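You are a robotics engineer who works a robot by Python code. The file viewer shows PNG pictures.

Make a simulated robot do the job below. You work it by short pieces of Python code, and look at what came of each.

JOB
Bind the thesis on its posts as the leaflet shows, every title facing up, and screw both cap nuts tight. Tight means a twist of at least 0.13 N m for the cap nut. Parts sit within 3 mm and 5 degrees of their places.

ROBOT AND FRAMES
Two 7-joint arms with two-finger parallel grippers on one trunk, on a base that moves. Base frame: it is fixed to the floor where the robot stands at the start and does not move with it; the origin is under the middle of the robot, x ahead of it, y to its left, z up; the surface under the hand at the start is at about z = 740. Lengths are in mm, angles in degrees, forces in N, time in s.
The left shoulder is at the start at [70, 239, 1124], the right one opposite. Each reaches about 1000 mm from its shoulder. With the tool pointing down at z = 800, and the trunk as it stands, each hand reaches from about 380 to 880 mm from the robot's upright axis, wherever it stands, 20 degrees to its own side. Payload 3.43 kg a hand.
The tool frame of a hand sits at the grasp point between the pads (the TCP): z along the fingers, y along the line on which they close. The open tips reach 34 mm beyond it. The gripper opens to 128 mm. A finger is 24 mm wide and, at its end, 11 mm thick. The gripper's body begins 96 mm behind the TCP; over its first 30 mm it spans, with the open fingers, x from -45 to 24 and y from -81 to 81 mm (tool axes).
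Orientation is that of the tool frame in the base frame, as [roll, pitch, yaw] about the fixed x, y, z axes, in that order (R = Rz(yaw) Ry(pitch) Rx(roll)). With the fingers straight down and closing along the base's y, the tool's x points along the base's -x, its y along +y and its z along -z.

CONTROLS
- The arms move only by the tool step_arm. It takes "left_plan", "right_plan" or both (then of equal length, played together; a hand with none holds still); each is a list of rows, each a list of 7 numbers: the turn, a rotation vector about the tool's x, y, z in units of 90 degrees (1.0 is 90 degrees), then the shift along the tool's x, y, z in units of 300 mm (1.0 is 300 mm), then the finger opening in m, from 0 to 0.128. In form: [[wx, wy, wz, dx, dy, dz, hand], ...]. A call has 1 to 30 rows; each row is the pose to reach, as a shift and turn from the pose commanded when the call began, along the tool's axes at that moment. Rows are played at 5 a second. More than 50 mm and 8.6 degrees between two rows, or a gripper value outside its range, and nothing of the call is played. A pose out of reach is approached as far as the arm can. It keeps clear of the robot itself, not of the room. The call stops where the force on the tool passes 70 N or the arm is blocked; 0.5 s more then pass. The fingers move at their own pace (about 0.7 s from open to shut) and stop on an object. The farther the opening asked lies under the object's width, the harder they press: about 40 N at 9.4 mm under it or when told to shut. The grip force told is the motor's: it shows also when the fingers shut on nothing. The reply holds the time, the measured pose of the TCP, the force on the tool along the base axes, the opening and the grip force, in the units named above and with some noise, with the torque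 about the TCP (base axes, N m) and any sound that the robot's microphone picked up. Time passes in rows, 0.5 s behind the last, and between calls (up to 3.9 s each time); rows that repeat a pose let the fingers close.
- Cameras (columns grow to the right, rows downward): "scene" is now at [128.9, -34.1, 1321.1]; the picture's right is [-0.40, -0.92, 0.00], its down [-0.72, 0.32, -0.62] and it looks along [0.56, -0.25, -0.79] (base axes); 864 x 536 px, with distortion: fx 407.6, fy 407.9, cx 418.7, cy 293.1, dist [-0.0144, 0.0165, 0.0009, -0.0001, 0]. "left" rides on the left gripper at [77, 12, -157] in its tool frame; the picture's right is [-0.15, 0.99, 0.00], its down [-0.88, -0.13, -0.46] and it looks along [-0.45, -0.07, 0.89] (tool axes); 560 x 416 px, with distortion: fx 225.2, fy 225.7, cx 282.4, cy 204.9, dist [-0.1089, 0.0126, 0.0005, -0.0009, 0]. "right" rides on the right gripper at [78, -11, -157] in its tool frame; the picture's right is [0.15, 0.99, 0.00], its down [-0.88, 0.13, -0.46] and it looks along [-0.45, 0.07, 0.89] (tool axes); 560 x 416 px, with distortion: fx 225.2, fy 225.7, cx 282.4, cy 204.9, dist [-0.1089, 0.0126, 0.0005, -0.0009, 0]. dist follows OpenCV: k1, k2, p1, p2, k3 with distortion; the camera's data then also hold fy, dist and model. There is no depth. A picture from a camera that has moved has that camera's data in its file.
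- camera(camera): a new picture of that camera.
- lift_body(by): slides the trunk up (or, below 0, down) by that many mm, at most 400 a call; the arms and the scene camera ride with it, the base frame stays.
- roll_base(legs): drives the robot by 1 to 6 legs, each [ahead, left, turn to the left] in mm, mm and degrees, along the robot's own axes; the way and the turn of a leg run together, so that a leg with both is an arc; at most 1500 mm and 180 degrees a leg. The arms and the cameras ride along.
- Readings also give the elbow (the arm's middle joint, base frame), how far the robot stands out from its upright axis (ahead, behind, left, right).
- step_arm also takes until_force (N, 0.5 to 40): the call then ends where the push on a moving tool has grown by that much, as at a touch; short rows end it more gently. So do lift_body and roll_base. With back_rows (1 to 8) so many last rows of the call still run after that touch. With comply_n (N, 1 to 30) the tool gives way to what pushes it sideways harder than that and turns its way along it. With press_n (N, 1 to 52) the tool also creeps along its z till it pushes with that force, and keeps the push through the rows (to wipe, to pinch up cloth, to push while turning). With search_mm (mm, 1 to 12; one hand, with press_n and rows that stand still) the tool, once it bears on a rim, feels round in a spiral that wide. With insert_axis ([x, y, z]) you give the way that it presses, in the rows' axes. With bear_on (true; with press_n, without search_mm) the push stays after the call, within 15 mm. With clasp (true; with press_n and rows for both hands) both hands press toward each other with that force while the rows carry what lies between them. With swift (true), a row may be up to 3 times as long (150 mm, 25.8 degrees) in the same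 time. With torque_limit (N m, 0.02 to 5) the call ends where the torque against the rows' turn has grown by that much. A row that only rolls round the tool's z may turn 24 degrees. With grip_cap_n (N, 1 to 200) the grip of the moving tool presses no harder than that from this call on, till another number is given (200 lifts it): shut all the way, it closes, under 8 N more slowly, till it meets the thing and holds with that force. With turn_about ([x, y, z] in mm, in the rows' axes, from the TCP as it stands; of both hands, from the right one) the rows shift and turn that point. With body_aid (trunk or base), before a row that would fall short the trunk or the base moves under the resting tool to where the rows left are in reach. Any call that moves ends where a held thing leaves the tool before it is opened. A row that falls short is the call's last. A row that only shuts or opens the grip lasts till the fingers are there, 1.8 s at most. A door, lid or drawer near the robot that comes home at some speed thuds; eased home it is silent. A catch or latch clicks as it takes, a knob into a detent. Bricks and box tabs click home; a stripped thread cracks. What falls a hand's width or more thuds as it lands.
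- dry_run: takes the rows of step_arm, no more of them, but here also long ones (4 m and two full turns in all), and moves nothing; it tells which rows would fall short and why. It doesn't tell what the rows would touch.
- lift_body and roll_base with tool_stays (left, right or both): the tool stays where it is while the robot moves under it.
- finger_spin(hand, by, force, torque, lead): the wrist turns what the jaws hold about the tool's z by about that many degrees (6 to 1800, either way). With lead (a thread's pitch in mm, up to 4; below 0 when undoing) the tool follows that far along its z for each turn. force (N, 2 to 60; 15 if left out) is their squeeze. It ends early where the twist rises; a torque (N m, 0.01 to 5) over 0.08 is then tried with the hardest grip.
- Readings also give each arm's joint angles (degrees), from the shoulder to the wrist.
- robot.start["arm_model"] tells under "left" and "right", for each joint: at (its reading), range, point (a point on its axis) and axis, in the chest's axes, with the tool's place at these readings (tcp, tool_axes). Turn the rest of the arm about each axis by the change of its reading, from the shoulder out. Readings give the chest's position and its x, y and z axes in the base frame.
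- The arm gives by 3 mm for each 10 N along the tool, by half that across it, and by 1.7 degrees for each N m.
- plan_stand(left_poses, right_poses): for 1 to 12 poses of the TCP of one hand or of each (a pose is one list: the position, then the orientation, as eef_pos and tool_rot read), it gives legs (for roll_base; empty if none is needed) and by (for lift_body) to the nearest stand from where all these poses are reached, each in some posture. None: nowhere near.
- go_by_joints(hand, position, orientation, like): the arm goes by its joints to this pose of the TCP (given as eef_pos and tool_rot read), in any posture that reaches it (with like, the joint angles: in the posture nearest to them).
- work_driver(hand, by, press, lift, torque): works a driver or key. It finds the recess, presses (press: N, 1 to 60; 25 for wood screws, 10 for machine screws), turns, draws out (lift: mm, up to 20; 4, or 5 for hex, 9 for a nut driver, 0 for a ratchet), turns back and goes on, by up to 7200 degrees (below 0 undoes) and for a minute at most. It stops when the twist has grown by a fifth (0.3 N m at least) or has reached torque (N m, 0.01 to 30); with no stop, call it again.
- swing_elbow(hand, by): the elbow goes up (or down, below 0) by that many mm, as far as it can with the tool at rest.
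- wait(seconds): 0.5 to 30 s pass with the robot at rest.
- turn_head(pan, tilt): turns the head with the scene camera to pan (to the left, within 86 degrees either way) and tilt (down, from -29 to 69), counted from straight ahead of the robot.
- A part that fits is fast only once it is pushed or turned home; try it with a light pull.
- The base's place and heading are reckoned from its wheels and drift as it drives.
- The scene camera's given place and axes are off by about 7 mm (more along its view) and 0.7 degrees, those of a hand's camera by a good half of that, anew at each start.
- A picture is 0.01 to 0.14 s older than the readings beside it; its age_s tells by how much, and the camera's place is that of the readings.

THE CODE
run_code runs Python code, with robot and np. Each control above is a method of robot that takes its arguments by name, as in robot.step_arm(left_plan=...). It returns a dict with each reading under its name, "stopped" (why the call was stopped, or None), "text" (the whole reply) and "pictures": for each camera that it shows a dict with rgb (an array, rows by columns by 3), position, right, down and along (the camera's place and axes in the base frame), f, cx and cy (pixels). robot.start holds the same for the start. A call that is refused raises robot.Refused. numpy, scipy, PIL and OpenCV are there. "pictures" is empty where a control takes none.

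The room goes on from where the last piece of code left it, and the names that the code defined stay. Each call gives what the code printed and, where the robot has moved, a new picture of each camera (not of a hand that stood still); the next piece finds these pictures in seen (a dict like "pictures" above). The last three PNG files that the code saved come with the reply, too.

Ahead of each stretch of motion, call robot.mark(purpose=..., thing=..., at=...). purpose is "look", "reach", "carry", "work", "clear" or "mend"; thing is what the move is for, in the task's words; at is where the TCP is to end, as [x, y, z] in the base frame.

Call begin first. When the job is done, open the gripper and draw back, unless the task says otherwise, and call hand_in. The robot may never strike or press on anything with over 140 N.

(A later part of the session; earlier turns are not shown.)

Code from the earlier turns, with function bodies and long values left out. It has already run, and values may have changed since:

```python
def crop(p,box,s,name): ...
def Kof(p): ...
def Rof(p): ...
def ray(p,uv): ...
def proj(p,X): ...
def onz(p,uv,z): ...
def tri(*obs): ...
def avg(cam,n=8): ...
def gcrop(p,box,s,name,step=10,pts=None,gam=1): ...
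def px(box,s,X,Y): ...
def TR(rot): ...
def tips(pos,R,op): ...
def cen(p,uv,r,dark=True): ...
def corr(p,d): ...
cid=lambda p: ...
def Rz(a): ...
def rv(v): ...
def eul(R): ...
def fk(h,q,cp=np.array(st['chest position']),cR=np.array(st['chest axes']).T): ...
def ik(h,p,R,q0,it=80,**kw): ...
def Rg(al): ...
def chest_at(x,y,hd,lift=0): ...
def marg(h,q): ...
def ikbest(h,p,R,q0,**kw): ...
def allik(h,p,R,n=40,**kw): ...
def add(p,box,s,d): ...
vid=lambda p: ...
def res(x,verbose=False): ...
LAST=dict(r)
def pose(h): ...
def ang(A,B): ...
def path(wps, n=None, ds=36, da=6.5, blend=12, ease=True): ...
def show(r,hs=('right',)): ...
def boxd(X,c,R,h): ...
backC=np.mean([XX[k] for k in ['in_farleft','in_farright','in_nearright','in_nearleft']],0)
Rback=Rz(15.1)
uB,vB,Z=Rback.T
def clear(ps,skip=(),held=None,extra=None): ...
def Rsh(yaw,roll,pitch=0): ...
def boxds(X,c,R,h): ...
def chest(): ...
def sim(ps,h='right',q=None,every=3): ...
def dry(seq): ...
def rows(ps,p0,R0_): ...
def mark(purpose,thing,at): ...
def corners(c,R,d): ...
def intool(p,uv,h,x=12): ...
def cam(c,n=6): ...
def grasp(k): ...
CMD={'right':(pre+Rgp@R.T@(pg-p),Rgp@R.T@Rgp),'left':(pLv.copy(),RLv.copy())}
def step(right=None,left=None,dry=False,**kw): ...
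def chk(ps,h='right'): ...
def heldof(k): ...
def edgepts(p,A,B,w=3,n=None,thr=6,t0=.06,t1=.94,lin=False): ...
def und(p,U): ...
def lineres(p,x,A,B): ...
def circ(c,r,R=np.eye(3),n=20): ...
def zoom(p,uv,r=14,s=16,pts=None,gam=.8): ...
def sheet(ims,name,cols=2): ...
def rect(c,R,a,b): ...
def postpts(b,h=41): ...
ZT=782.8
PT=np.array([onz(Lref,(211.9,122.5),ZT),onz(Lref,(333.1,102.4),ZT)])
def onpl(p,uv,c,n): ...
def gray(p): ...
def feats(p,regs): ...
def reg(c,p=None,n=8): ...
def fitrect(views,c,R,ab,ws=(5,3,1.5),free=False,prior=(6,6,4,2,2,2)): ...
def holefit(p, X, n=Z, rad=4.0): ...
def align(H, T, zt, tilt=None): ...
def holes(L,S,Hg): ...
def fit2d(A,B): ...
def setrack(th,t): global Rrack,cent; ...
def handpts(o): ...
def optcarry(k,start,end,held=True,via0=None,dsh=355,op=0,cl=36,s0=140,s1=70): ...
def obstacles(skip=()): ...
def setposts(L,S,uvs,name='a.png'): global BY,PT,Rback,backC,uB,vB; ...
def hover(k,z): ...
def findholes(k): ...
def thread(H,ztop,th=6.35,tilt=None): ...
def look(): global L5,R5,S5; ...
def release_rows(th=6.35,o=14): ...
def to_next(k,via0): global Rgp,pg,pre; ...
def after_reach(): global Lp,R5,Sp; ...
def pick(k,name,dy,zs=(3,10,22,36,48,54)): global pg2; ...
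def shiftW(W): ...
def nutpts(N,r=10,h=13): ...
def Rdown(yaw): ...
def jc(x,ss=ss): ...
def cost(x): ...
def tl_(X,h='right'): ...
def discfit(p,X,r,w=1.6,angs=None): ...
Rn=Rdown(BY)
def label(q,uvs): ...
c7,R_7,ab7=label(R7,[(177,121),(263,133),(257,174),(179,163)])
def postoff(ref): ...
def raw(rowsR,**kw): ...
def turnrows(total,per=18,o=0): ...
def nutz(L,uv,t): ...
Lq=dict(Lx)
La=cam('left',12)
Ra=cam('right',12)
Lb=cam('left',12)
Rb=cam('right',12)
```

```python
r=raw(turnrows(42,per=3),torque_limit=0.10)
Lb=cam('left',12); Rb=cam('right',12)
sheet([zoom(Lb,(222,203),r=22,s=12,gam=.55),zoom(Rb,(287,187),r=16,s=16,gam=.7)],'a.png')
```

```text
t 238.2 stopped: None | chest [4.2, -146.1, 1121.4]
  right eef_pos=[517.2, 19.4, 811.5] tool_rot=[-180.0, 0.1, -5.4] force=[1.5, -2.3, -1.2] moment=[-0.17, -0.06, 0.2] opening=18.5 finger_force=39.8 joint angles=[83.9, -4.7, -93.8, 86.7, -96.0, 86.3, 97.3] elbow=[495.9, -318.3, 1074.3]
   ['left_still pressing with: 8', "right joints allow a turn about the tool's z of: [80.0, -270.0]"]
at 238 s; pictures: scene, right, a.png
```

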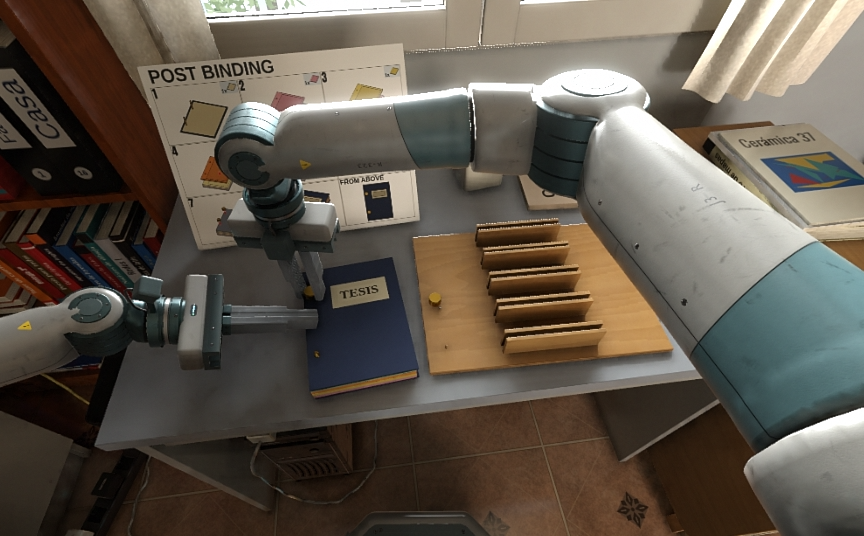

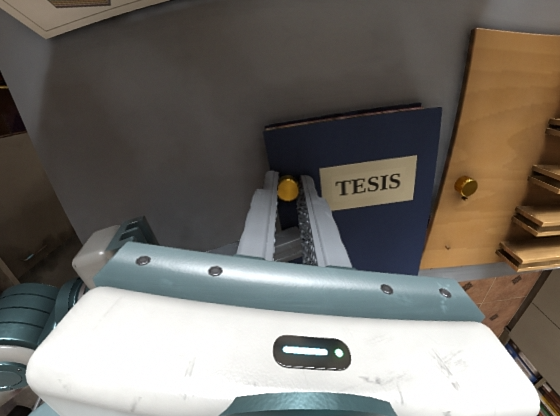

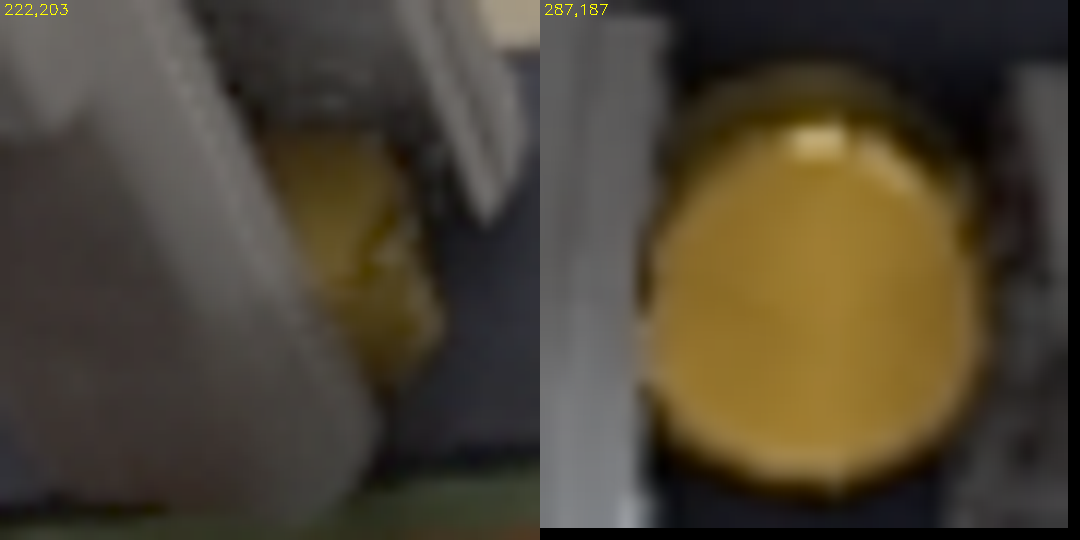

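```python
def twist(n=4):
    m=[]
    for i in range(n):
        r=robot.wait(seconds=.5); LAST.update(r); m.append(r['right_moment'][2])
    print('twist',m,np.mean(m)); return np.mean(m)
twist()
```

```text
twist [0.11, 0.06, 0.07, 0.06] 0.075
at 240 s; pictures: scene
```

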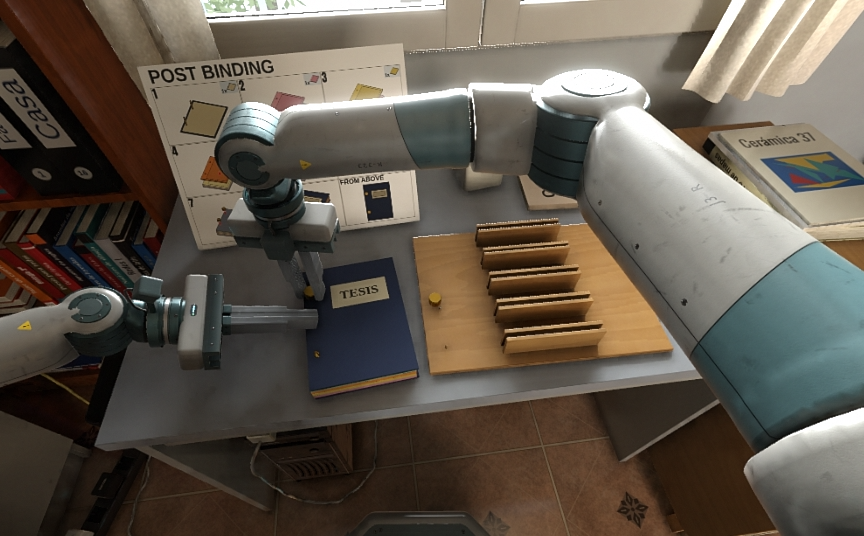

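```python
CMD['right']=pose('right'); p,R=CMD['right']
mark('clear','cap nut',p+[0,0,26])
r=step(right=[(p,R,32),(p+[0,0,5],R,34),(p+[0,0,16],R,36),(p+[0,0,26],R,36)])
p,R=CMD['right']; y0=eul(R)[2]; y1=180+19.6
N1=np.array([519.3,-180.5,761]); pre1=np.r_[N1[:2],818]
wp=[(p+(pre1-p)*s+[0,0,16*np.sin(np.pi*s)],Rdown(y0+(y1-y0)*s-180) if s else R,36) for s in np.linspace(0,1,9)]
ps=path(wp,n=27,blend=0); print(chk(ps),clear(ps)); sim(ps,every=6)
if step(right=ps,dry=True):
    mark('reach','second cap nut',np.r_[N1[:2],784]); r=step(right=ps)
    R7=cam('right',10); L11=cam('left',12); Lq['rgb']=L11['rgb']; S9=reg('scene',n=12)
    gcrop(R7,(230,120,350,230),8,'a.png',pts=proj(R7,nutpts(N1,9.6)),gam=.7)
    sheet([zoom(Lq,(222,203),r=22,s=14,gam=.55,pts=proj(Lq,np.vstack([circ(np.r_[PT[0,:2],787.8],9.6),circ(np.r_[PT[0,:2],774],9.6,n=40)]))),zoom(Lq,(344,190),r=22,s=14,gam=.55,pts=proj(Lq,np.vstack([circ(PT[1],2.6),circ(np.r_[PT[1,:2],774],3.8)])))],'b.png')
```

```text
t 242.0 stopped: None | chest [4.0, -145.8, 1121.4]
  right eef_pos=[517.2, 18.3, 837.4] tool_rot=[179.9, 0.1, -5.8] force=[-0.5, 0.2, -0.2] moment=[0.0, -0.02, -0.01] opening=35.5 finger_force=0.0 joint angles=[85.9, -4.6, -92.1, 87.4, -94.0, 88.0, 98.0] elbow=[492.8, -322.7, 1089.2]
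   ['left_still pressing with: 8', "right joints allow a turn about the tool's z of: [70.0, -270.0]"]
   meas-aim right [ 0.1 -1.2 -0.1] [-0.09  0.11  0.  ]
(27, np.float64(8.4), np.float64(8.2)) {'table': 44, 'rack': 57, 'leaflet': 133, 'cup': 161, 'board': 34, 'side': 522}
0 [517.  17. 838.] [ 86.  -4. -92.  87. -94.  88.  95.] 0.1 [ 493. -320. 1090.]
6 [518. -29. 844.] [ 87.   2. -93.  94. -93.  87.  48.] 0.1 [ 498. -366. 1099.]
12 [518. -77. 844.] [ 88.   8. -94. 100. -93.  86.  -1.] 0.1 [ 498. -413. 1105.]
18 [ 519. -125.  836.] [ 88.  15. -96. 105. -93.  84. -51.] 0.1 [ 492. -460. 1106.]
24 [ 519. -173.  821.] [  88.   21.  -98.  109.  -95.   82. -102.] 0.1 [ 482. -505. 1105.]
26 [ 519. -180.  818.] [  88.   22.  -98.  110.  -95.   82. -111.] 0.0 [ 479. -512. 1104.]
dry: every row is in reach
t 247.9 stopped: None | chest [3.9, -147.1, 1121.9]
  right eef_pos=[520.0, -179.9, 818.6] tool_rot=[179.7, 0.3, -160.2] force=[-0.6, -0.6, 0.4] moment=[-0.01, -0.03, 0.02] opening=35.5 finger_force=0.1 joint angles=[87.8, 21.7, -97.9, 110.7, -95.4, 82.1, -110.2] elbow=[480.1, -518.0, 1101.6]
   ['left_still pressing with: 8', "right joints allow a turn about the tool's z of: [280.0, -60.0]"]
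   meas-aim right [0.7 0.6 0.6] [ 0.38 -0.18  0.2 ]
reg scene 39 124 [-2.23  1.77  2.41  0.01  0.08 -0.05] 0.02
at 248 s; pictures: scene, right, a.png, b.png
```

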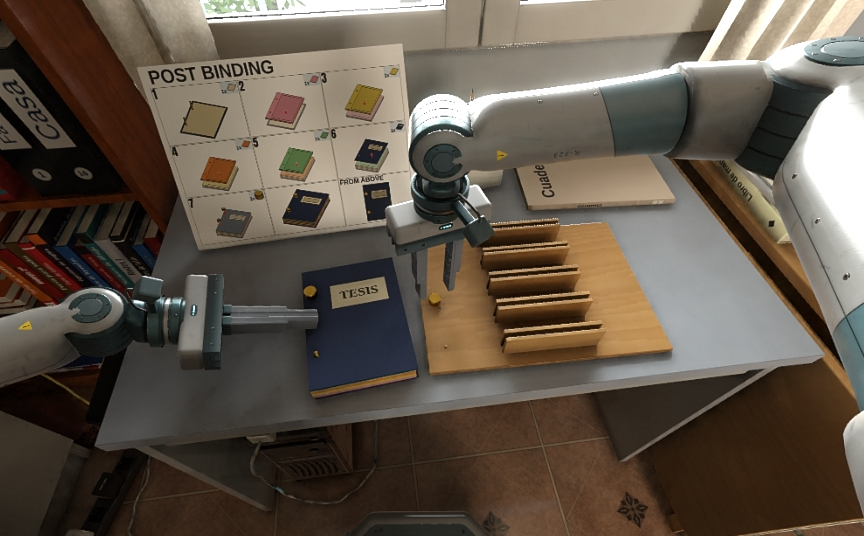

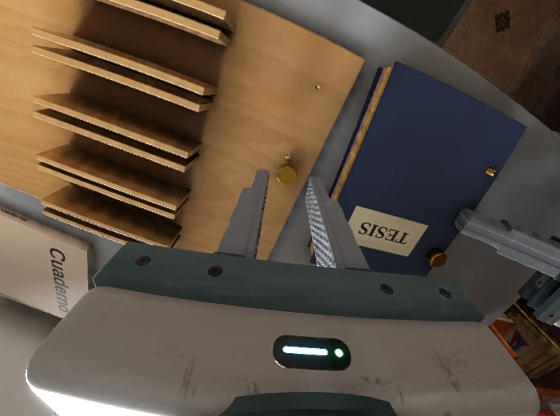

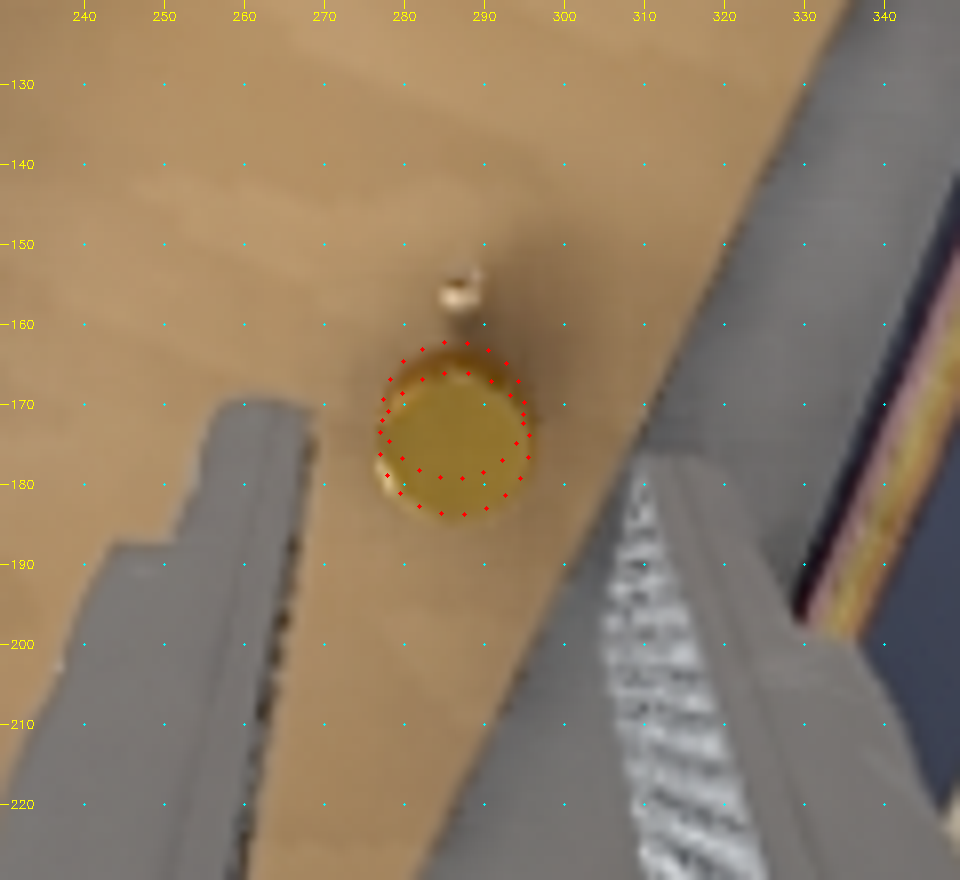

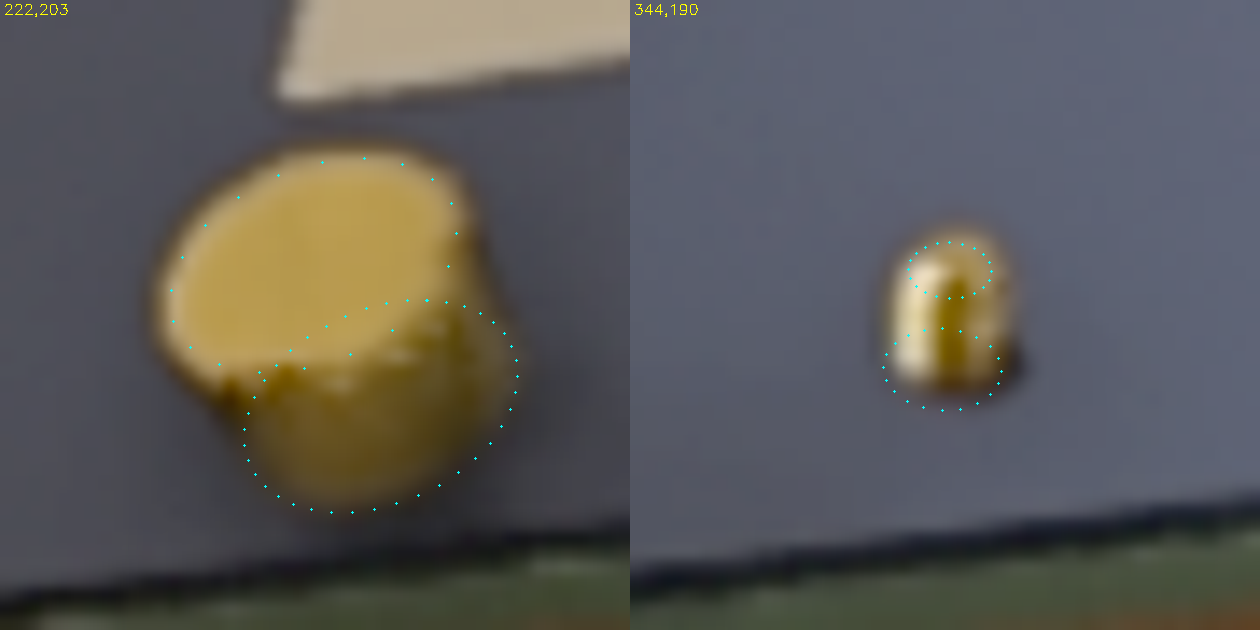

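```python
Xn,rn=discfit(R7,onz(R7,(286.4,175.3),760.3),9.6); off=tl_(Xn); print(off,rn)
p,R=CMD['right']; p1=p+R@[off[0]-.1,off[1]-.2,0]
ps=[(p1-[0,0,z],R,32) for z in (4,10,18,26,31.5,34)]
r=step(right=ps,until_force=4); assert not r['stopped']
r=step(right=[(ps[-1][0],R,0)]); R9=cam('right',8)
Xh,rh=discfit(R9,onz(R9,(287.8,188.8),760.3),9.6); print('nut in tool',tl_(Xh)); assert 17<r['right_opening']<21
p,R=CMD['right']; hv=np.r_[PT[1,:2]+[1.2,-1.0],856]
up=[(p+[0,0,z],R,0) for z in (3,11,24)]
ps=up+path([up[-1],(p+[0,0,56],R,0),(hv+[25,-40,3],Rn,0),(hv,Rn,0)],n=11,blend=14)
print(chk(ps),np.array([x[0] for x in ps[3:7]])); q=sim(ps,every=5)
if step(right=ps,dry=True):
    mark('carry','second cap nut',hv-[0,0,37]); r=step(right=ps)
    R7=cam('right',10); L7=cam('left',10); S7=reg('scene')
    gcrop(R7,(250,140,330,220),11,'a.png',pts=proj(R7,circ(PT[1],2.6,n=10)),gam=.7)
```

```text
[ 0.27 -0.83 58.3 ] 9.89535067230448
t 250.0 stopped: None | chest [3.9, -147.1, 1121.9]
  right eef_pos=[519.9, -182.7, 783.3] tool_rot=[179.8, 0.3, -160.2] force=[0.1, 1.0, 0.2] moment=[0.01, 0.04, 0.01] opening=31.9 finger_force=0.0 joint angles=[84.9, 21.6, -99.8, 109.7, -98.9, 80.4, -110.4] elbow=[479.1, -516.0, 1078.9]
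   ['left_still pressing with: 8', "right joints allow a turn about the tool's z of: [290.0, -60.0]"]
   meas-aim right [ 0.42 -1.17 -0.7 ] [ 0.29 -0.22  0.2 ]
t 250.5 stopped: None | chest [3.9, -147.0, 1121.9]
  right eef_pos=[519.5, -182.9, 783.3] tool_rot=[179.8, 0.2, -160.2] force=[-1.1, -0.3, -0.7] moment=[0.0, 0.02, 0.02] opening=18.8 finger_force=39.8 joint angles=[84.9, 21.6, -99.8, 109.7, -98.8, 80.4, -110.4] elbow=[478.7, -512.1, 1080.1]
   ['left_mean force: [-0.16, 0.18, 7.01]', 'left_still pressing with: 8', 'right_mean force: [-0.18, 0.11, -0.05]', "right joints allow a turn about the tool's z of: [290.0, -60.0]"]
   meas-aim right [ 0.02 -1.37 -0.7 ] [ 0.26 -0.12  0.2 ]
nut in tool [-1.54  0.3  23.01]
(14, np.float64(26.5), np.float64(1.1)) [[ 519.33 -181.29  816.59]
 [ 517.32 -178.09  833.09]
 [ 507.05 -161.81  842.48]
 [ 493.17 -139.79  845.85]]
0 [ 519. -182.  787.] [  85.   22. -100.  109.  -98.   81. -111.] 0.1 [ 478. -512. 1083.]
5 [ 507. -162.  842.] [  89.   20.  -96.  111.  -93.   84. -107.] 0.0 [ 484. -497. 1116.]
10 [437. -51. 858.] [ 90.   4. -95. 110. -92.  85. -87.] 0.0 [ 499. -382. 1121.]
13 [409.  -6. 856.] [ 90.  -3. -95. 108. -92.  86. -83.] 0.1 [ 496. -332. 1119.]
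dry: every row is in reach
t 253.8 stopped: None | chest [4.4, -145.1, 1120.7]
  right eef_pos=[408.2, -5.7, 856.1] tool_rot=[179.6, 0.1, -166.6] force=[0.0, 0.5, 0.0] moment=[-0.03, 0.0, 0.0] opening=18.8 finger_force=39.5 joint angles=[89.9, -2.8, -94.4, 108.5, -91.8, 85.5, -82.0] elbow=[496.9, -336.0, 1117.6]
   ['left_still pressing with: 8', "right joints allow a turn about the tool's z of: [250.0, -90.0]"]
   meas-aim right [-0.83  0.28  0.1 ] [ 0.41 -0.01  0.2 ]
reg scene 29 124 [-3.69  2.36  2.95  0.02  0.14 -0.08] 0.05
at 254 s; pictures: scene, right, a.png
```

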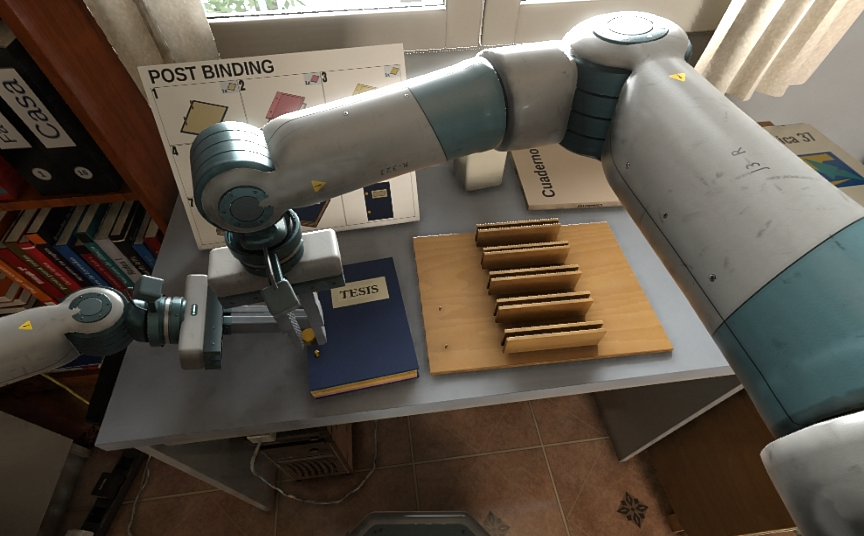

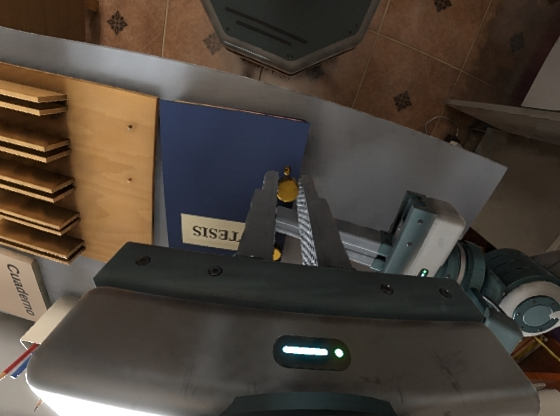

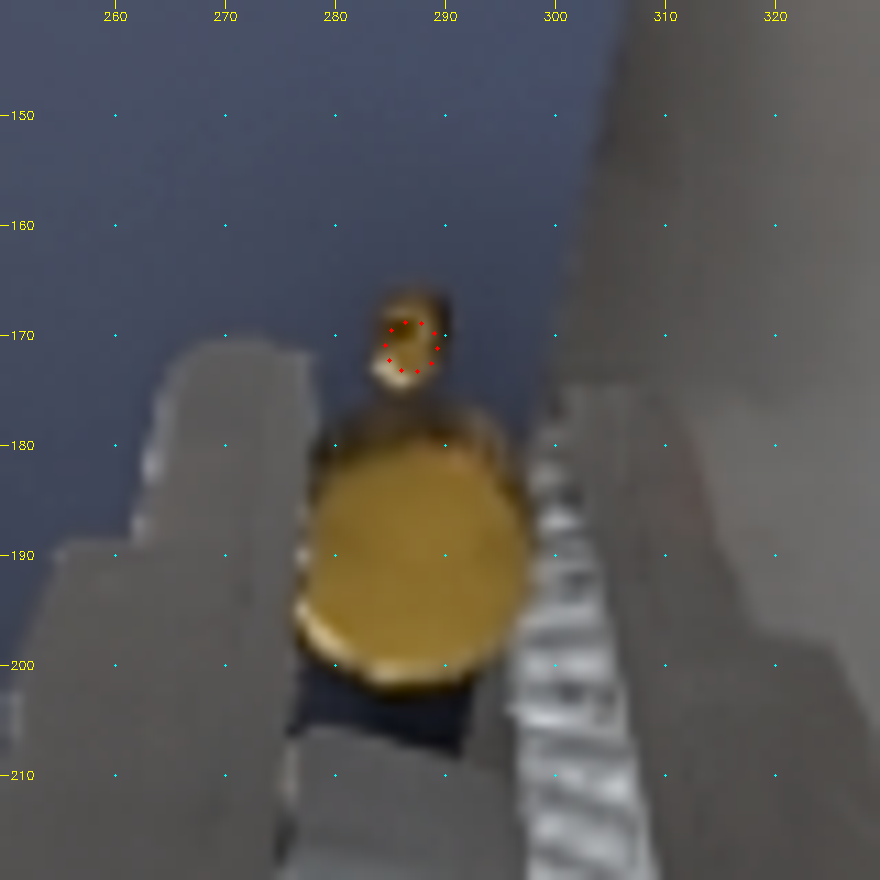

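```python
post7=onz(R7,(286.4,172.2),ZT); Xh,_=discfit(R7,onz(R7,(287.4,191),pose('right')[0][2]-23),9.6); dd=tl_(post7)-tl_(Xh); print('post',tl_(post7),'nut',tl_(Xh))
def cover(q,c,R,ws=(4,2,1.5)): return fitrect([(q,(2,3))],c,R,(214,153),ws=ws,prior=(6,6,.001,.001,.001,2))
cc7,Rc7,_=cover(R7,np.r_[backC[:2],774],Rback)
p,R=CMD['right']; p1=p+R@[dd[0],dd[1],0]+.5*uB
r=step(right=[(p1-[0,0,z],R,0) for z in (5,14,24,31,34.5)])
def postoff2():
    q=cam('right',8); c,R_,_=cover(q,cc7,Rc7)
    Xh,_=discfit(q,onz(q,(287.4,191),pose('right')[0][2]-23),9.6); a=tl_(c+R_@Rc7.T@(post7-cc7)); print('post',a,'nut',tl_(Xh)); return a-tl_(Xh)
dd=postoff2()
L8=cam('left',10); Lq['rgb']=L8['rgb']; S8=reg('scene',n=12); Xa=np.r_[PT[1,:2],pose('right')[0][2]-22]
L7q=dict(Lq); L7q['rgb']=L7['rgb']
sheet([zoom(S7,proj(S8,Xa-[0,0,10])[0],r=17,s=14,pts=proj(S7,circ(PT[1],2.6,n=10)),gam=.7),zoom(L7q,(346,182),r=29,s=9,pts=proj(Lq,circ(PT[1],2.6,n=10)),gam=.6),
zoom(S8,proj(S8,Xa-[0,0,10])[0],r=17,s=14,pts=proj(S8,nutpts(Xa,9.6)),gam=.7),zoom(Lq,(346,182),r=29,s=9,pts=proj(Lq,np.vstack([tips(Xa+[0,0,23]-1.5*uB,R,19.5),nutpts(Xa,9.6)])),gam=.6)],'a.png')
```

```text
post [-1.11 -0.03 73.3 ] nut [-1.8   0.16 23.  ]
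fit [473.5  -54.54 774.  ] [-0.    0.   12.79] [214. 153.] [(2, 49, -0.04), (3, 26, -0.29)]
t 255.1 stopped: None | chest [4.4, -145.3, 1120.7]
  right eef_pos=[409.6, -5.3, 821.2] tool_rot=[179.6, 0.1, -166.6] force=[-0.3, 0.4, -0.3] moment=[0.0, 0.0, 0.02] opening=18.8 finger_force=39.9 joint angles=[87.2, -2.9, -97.2, 107.9, -95.2, 83.7, -82.2] elbow=[495.6, -336.8, 1095.5]
   ['left_still pressing with: 8', "right joints allow a turn about the tool's z of: [260.0, -90.0]"]
   meas-aim right [ 0.72  0.92 -0.3 ] [ 0.41 -0.01  0.2 ]
fit [473.82 -52.23 774.  ] [-0.    0.   12.84] [214. 153.] [(2, 50, 0.04), (3, 22, 0.1)]
post [-0.5   2.28 38.42] nut [-1.45  0.31 23.01]
reg scene 37 124 [-3.34  2.2   3.    0.01  0.12 -0.08] 0.05
at 255 s; pictures: scene, right, a.png
```

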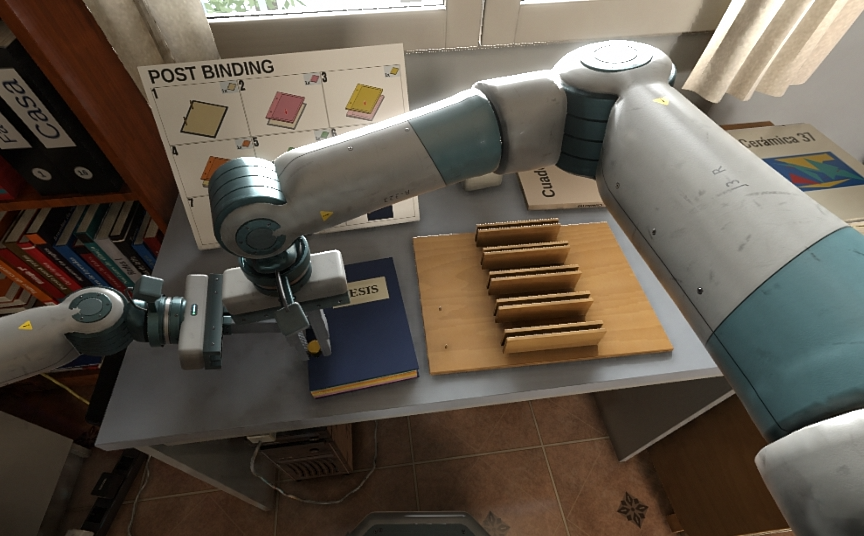

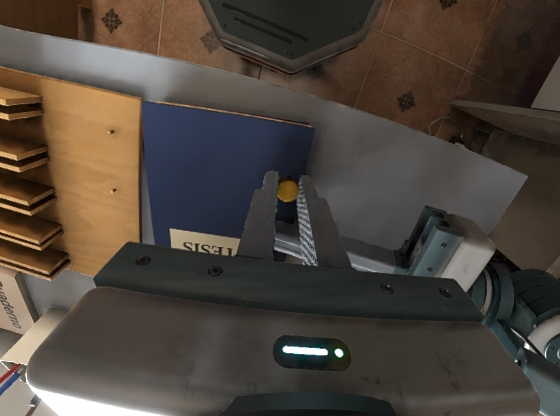

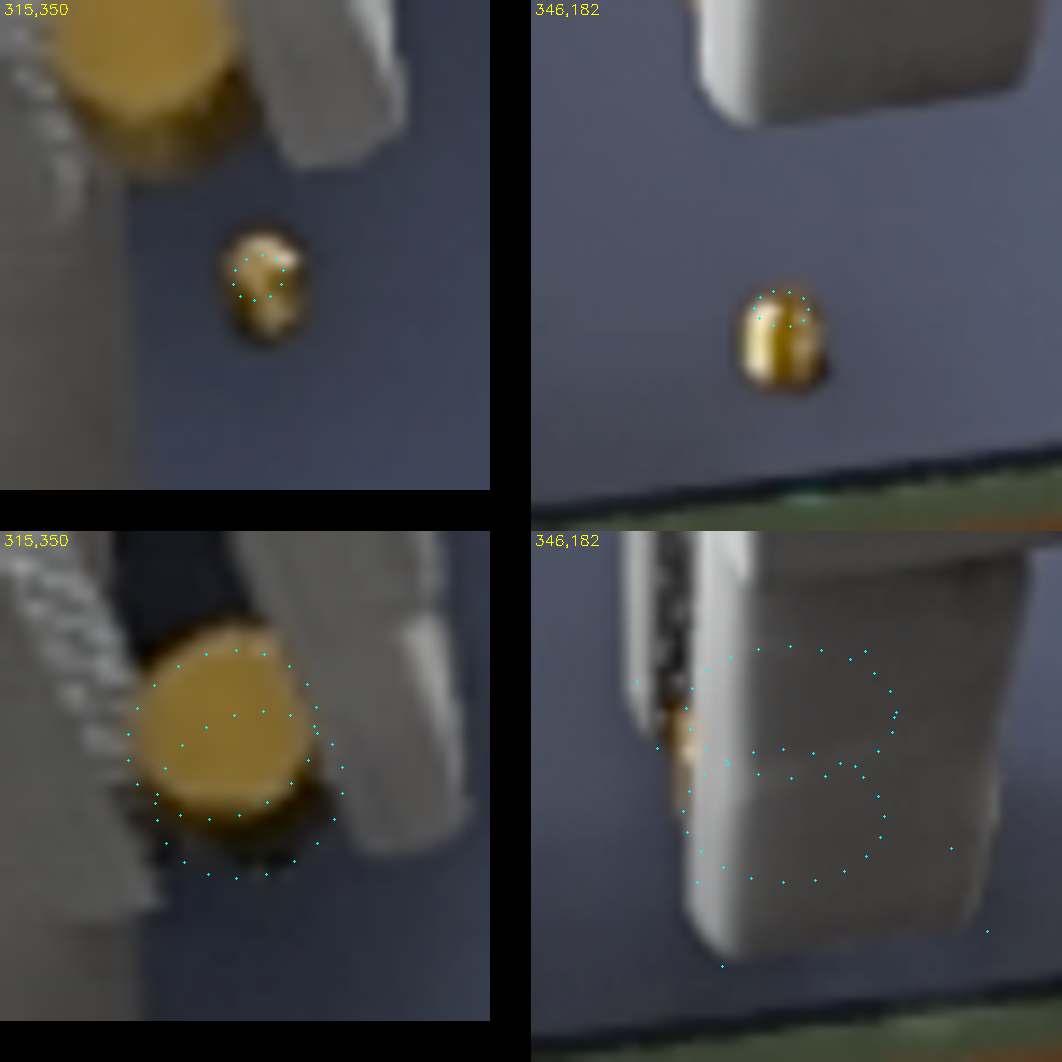

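```python
q=cam('right',8)
ca,Ra_,_=fitrect([(R7,(1,2))],c7,R_7,ab7,ws=(4,2,1.5),prior=(6,6,.001,.001,.001,.001))
cb,Rb_,_=fitrect([(q,(1,2))],ca,R_7,ab7,ws=(4,2,1.5),prior=(6,6,.001,.001,.001,.001))
print(tl_(post7+cb-ca))
E=rect(cc7,Rc7,214,153); sp=np.linspace(E[3][0],E[3][1],60)
sheet([zoom(x,proj(x,sp[6])[0],r=26,s=11,pts=proj(x,sp),gam=.6) for x in (R7,q)],'a.png')
```

```text
fit [524.32 -58.35 772.7 ] [ 0.   -0.   12.39] [45.97 91.57] [(1, 9, 0.02), (2, 23, 0.01)]
fit [525.04 -57.37 772.7 ] [ 0.   -0.   12.39] [45.97 91.57] [(1, 7, -0.02), (2, 25, -0.01)]
[-0.64  0.93 38.41]
at 255 s; pictures: a.png
```

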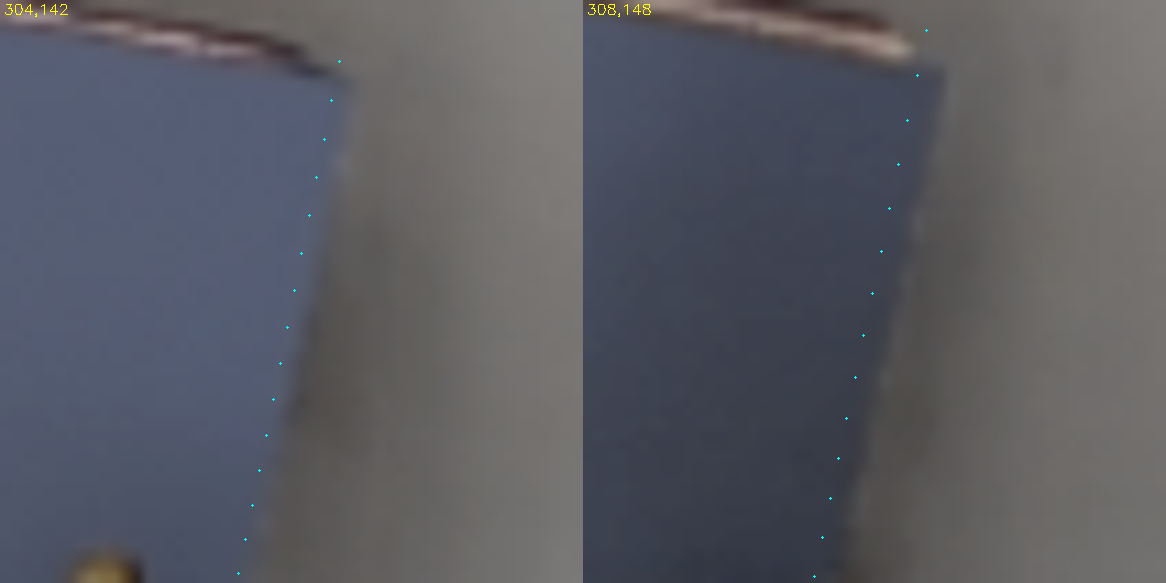

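```python
p,R=CMD['right']; p1=p-.8*uB+.2*vB
r=step(right=[(p1-[0,0,z],R,0) for z in (0.2,1,2,3,4,5,6,7,8)],until_force=2.5)
mark('work','second cap nut',pose('right')[0]-[0,0,8])
r=raw(turnrows(120),press_n=4,torque_limit=0.15,turn_about=[-1.7,0,30])
L9=cam('left',8); S9=reg('scene'); q=cam('right'); Lq['rgb']=L9['rgb']; Xa=np.r_[PT[1,:2],pose('right')[0][2]-22.5]
sheet([zoom(Lq,(345,184),r=29,s=10,gam=.6,pts=proj(Lq,nutpts(Xa,9.6,13.5))),zoom(q,(287,188),r=29,s=8,gam=.7)],'a.png')
```

```text
t 257.2 stopped: stopped in row 8 (right hand): the force on the tool changed by as much as was asked; the commanded pose now lies on the row's line, as far along as the tool got | chest [4.5, -145.2, 1120.7]
  right eef_pos=[407.4, -6.5, 819.2] tool_rot=[179.5, 0.1, -166.6] force=[1.2, 0.8, -0.3] moment=[-0.01, -0.06, -0.02] opening=18.8 finger_force=40.2 joint angles=[86.9, -2.8, -97.5, 108.1, -95.6, 83.5, -81.9] elbow=[495.4, -332.2, 1094.6]
   ['left_still pressing with: 8', "right joints allow a turn about the tool's z of: [260.0, -90.0]", "stopped in row 8 (right hand): the force on the tool changed by as much as was asked; the commanded pose now lies on the row's line, as far along as the tool got"]
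   meas-aim right [-0.65 -0.29  5.7 ] [0.51 0.02 0.2 ]
t 259.5 stopped: None | chest [3.8, -146.9, 1122.5]
  right eef_pos=[409.2, -5.2, 815.4] tool_rot=[180.0, 0.1, 73.1] force=[-4.6, -1.0, 2.5] moment=[0.0, -0.03, 0.0] opening=18.9 finger_force=40.1 joint angles=[81.8, -2.8, -93.3, 106.9, -98.7, 89.5, 36.9] elbow=[494.0, -334.2, 1059.6]
   ['left_still pressing with: 8', "right joints allow a turn about the tool's z of: [140.0, -210.0]"]
reg scene 34 124 [-3.16  2.96  2.35  0.05  0.12 -0.08] 0.04
at 260 s; pictures: scene, right, a.png
```

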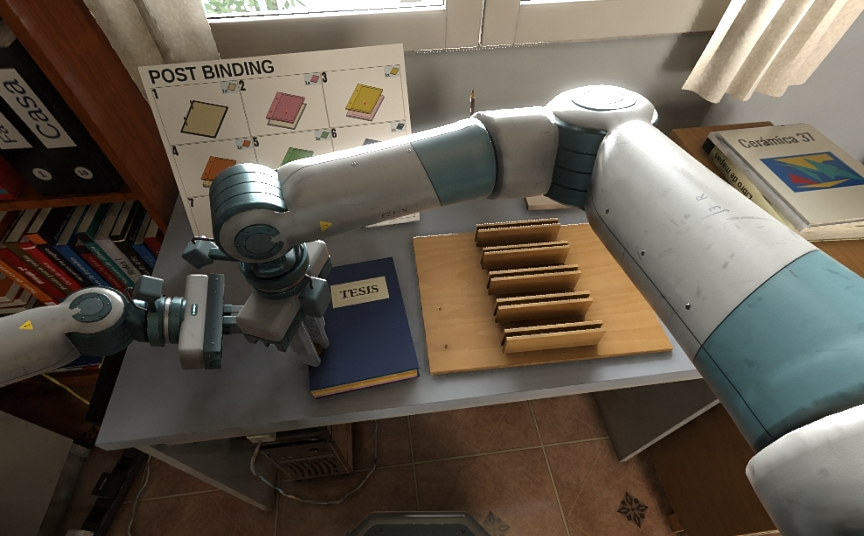

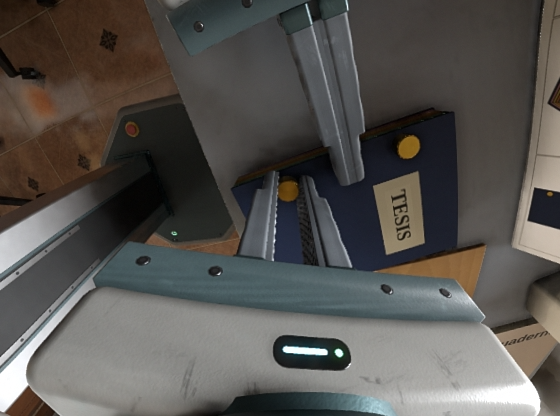

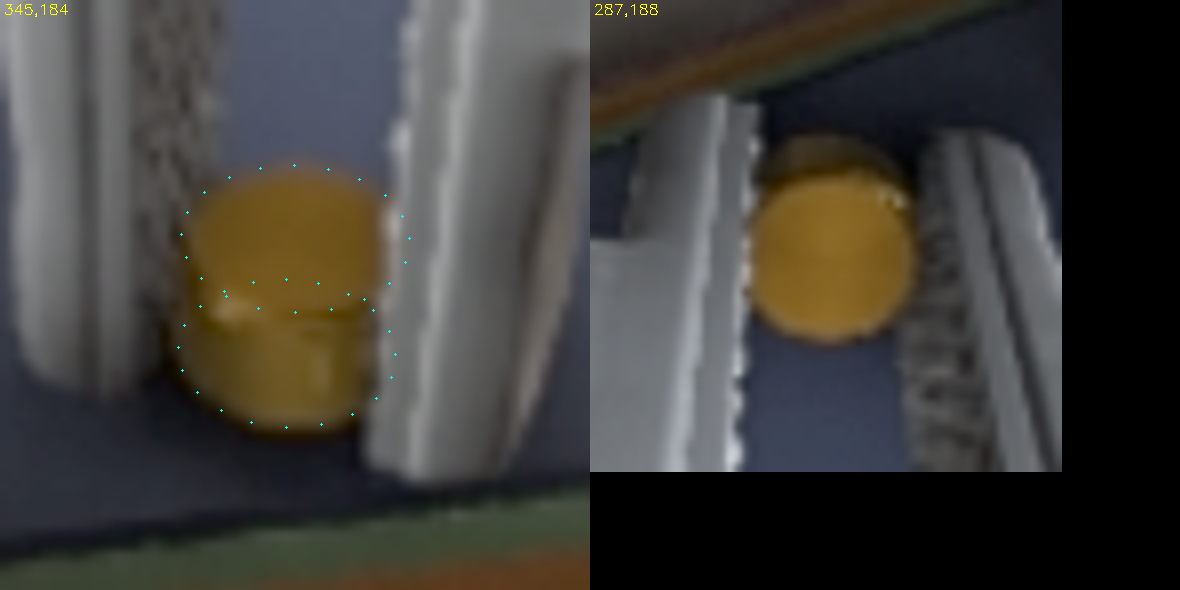

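```python
R=pose('right')[1]; sh=R.T@[-.65,-.15,0]
rw=turnrows(126)
for i,x in enumerate(rw):
    f=min(1,(i+1)/3); x[3]=float(sh[0]*f/300); x[4]=float(sh[1]*f/300)
r=raw(rw,press_n=4,torque_limit=0.15,turn_about=[-1.7,0,30]); assert not r['stopped']
R=pose('right')[1]; sh=R.T@(np.array(r['right_force'])*[.12,.12,0])+[-1.6,0,0]; print(sh)
r=raw([[0,0,0,0,0,0,.028],[0,0,0,float(sh[0]/300),float(sh[1]/300),0,.028]])
q=cam('right'); Xh,_=discfit(q,onz(q,(287.6,189),pose('right')[0][2]-23),9.6); print('nut',tl_(Xh))
L9=cam('left',8); Lq['rgb']=L9['rgb']
sheet([zoom(Lq,(345,184),r=29,s=10,gam=.6,pts=proj(Lq,nutpts(Xa,9.6,13.5))),zoom(q,(287,188),r=29,s=8,gam=.7)],'a.png')
```

```text
t 262.0 stopped: None | chest [4.0, -146.6, 1122.6]
  right eef_pos=[409.7, -6.7, 813.9] tool_rot=[-179.9, 0.5, -52.8] force=[-1.9, 3.7, 3.6] moment=[0.04, 0.04, 0.02] opening=18.8 finger_force=40.0 joint angles=[73.8, -2.3, -85.8, 107.5, -104.3, 98.7, 161.0] elbow=[483.2, -338.2, 1007.4]
   ['left_still pressing with: 8', "right joints allow a turn about the tool's z of: [10.0, -330.0]"]
[-2.09 -0.09  0.  ]
t 263.9 stopped: None | chest [3.6, -146.8, 1121.8]
  right eef_pos=[410.2, -4.8, 813.3] tool_rot=[-180.0, 0.5, -52.8] force=[-0.2, 0.1, 0.0] moment=[-0.01, -0.01, -0.02] opening=27.8 finger_force=0.1 joint angles=[73.7, -2.5, -85.9, 107.4, -104.3, 98.7, 160.9] elbow=[482.9, -335.1, 1005.1]
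   ['left_still pressing with: 8', "right joints allow a turn about the tool's z of: [10.0, -330.0]"]
nut [-0.42  0.24 23.  ]
at 264 s; pictures: scene, right, a.png
```

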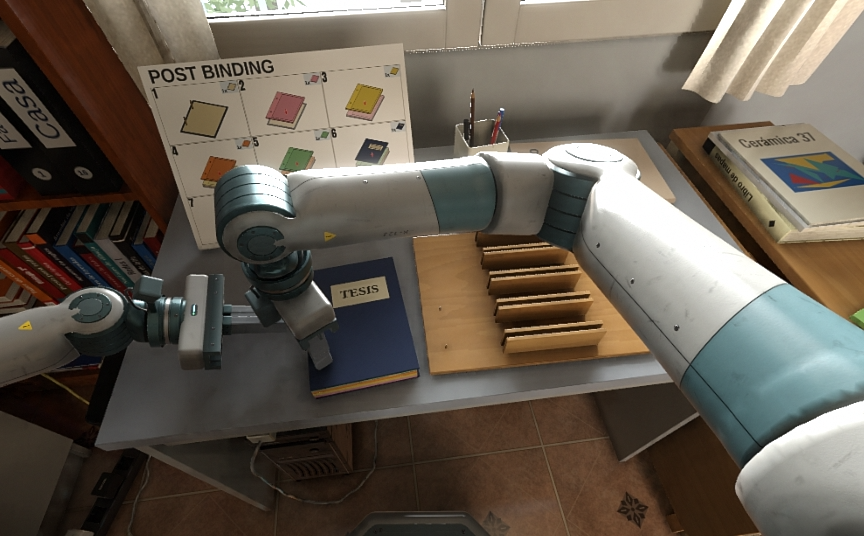

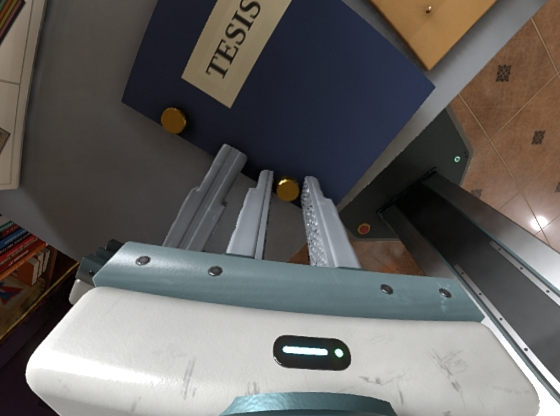

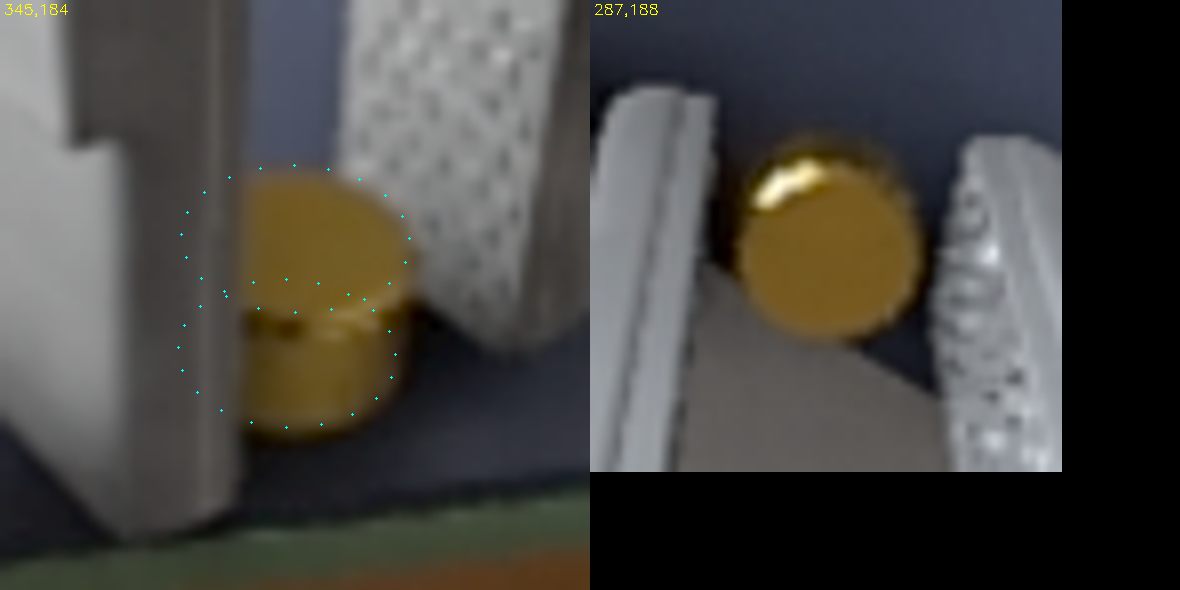

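```python
def spin(by,torque,lead):
    r=robot.finger_spin(hand='right',by=by,force=20,torque=torque,lead=lead); LAST.update(r); show(r); CMD['right']=pose('right')
    Lq['rgb']=cam('left',8)['rgb']; q=cam('right')
    sheet([zoom(Lq,(345,186),r=29,s=10,gam=.6,pts=proj(Lq,nutpts(np.r_[PT[1,:2],787.9],9.6,13.5))),zoom(q,(287,188),r=29,s=8,gam=.7)],'a.png'); return r,q
r,q=spin(900,0.17,0.7)
```

```text
t 307.1 stopped: None | chest [3.6, -146.8, 1121.8]
  right eef_pos=[409.6, -6.5, 810.0] tool_rot=[-179.7, -0.1, 126.9] force=[-0.8, 0.6, 0.2] moment=[0.0, 0.05, -0.02] opening=31.1 finger_force=0.1 joint angles=[83.7, -3.0, -95.7, 106.8, -97.5, 86.8, -16.5] elbow=[492.8, -328.6, 1074.6]
   ['left_mean force: [-0.05, -0.09, 7.08]', 'left_still pressing with: 8', 'right_mean force: [0.1, -0.66, -0.18]', 'fingers rolled: 900.0', 'strokes: 7']
at 307 s; pictures: scene, right, a.png
```

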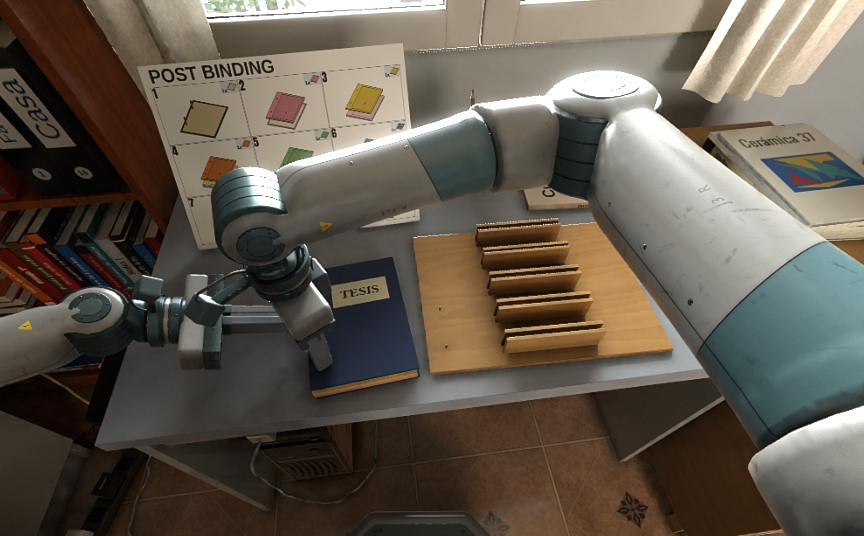

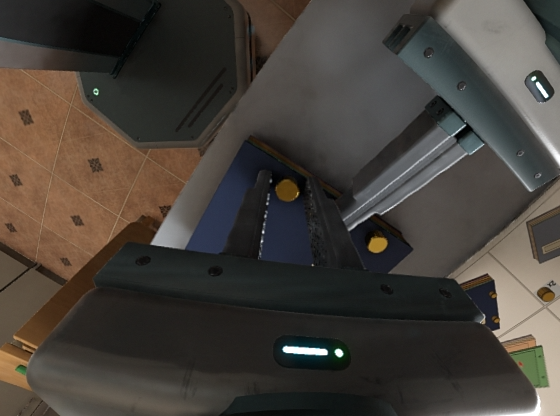

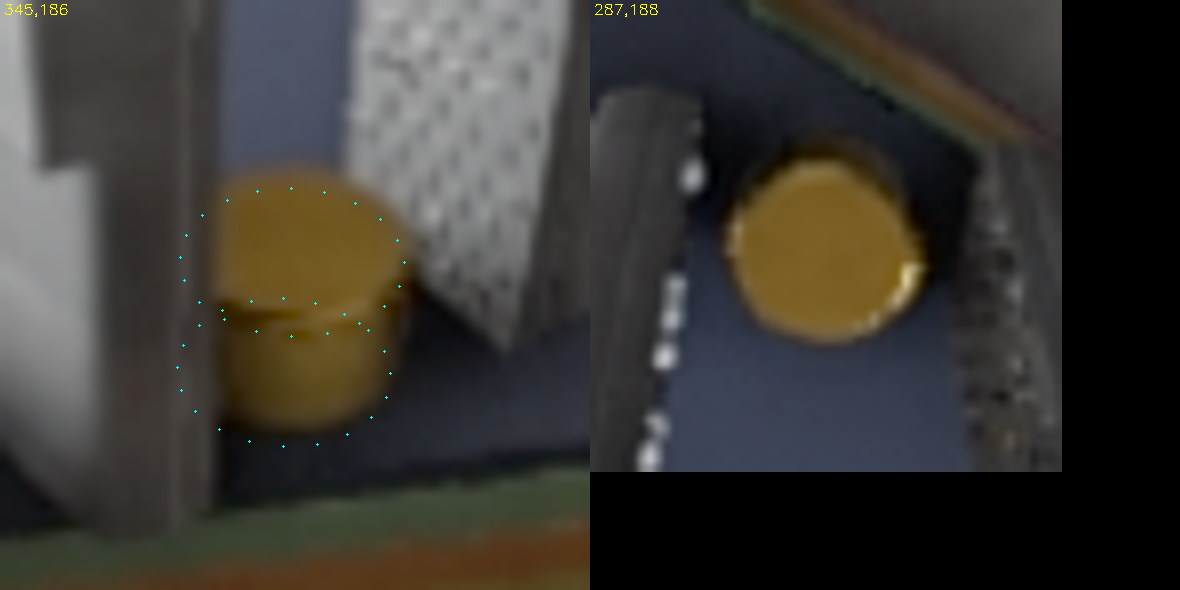

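```python
r,q=spin(800,0.17,0.3)
```

```text
t 341.6 stopped: the twist at the wrist rose to the torque asked for | chest [3.6, -146.8, 1121.8]
  right eef_pos=[409.8, -6.4, 809.2] tool_rot=[-179.9, -0.5, -150.2] force=[0.2, 0.0, 0.2] moment=[0.01, 0.01, 0.0] opening=30.9 finger_force=0.1 joint angles=[86.4, -3.3, -98.3, 106.8, -95.5, 83.5, -99.2] elbow=[496.7, -328.4, 1091.0]
   ['left_mean force: [0.3, 0.03, 6.97]', 'left_still pressing with: 8', 'right_mean force: [-0.82, 0.07, -0.15]', 'fingers rolled: 455.0', 'strokes: 7']
at 342 s; pictures: scene, right, a.png
```

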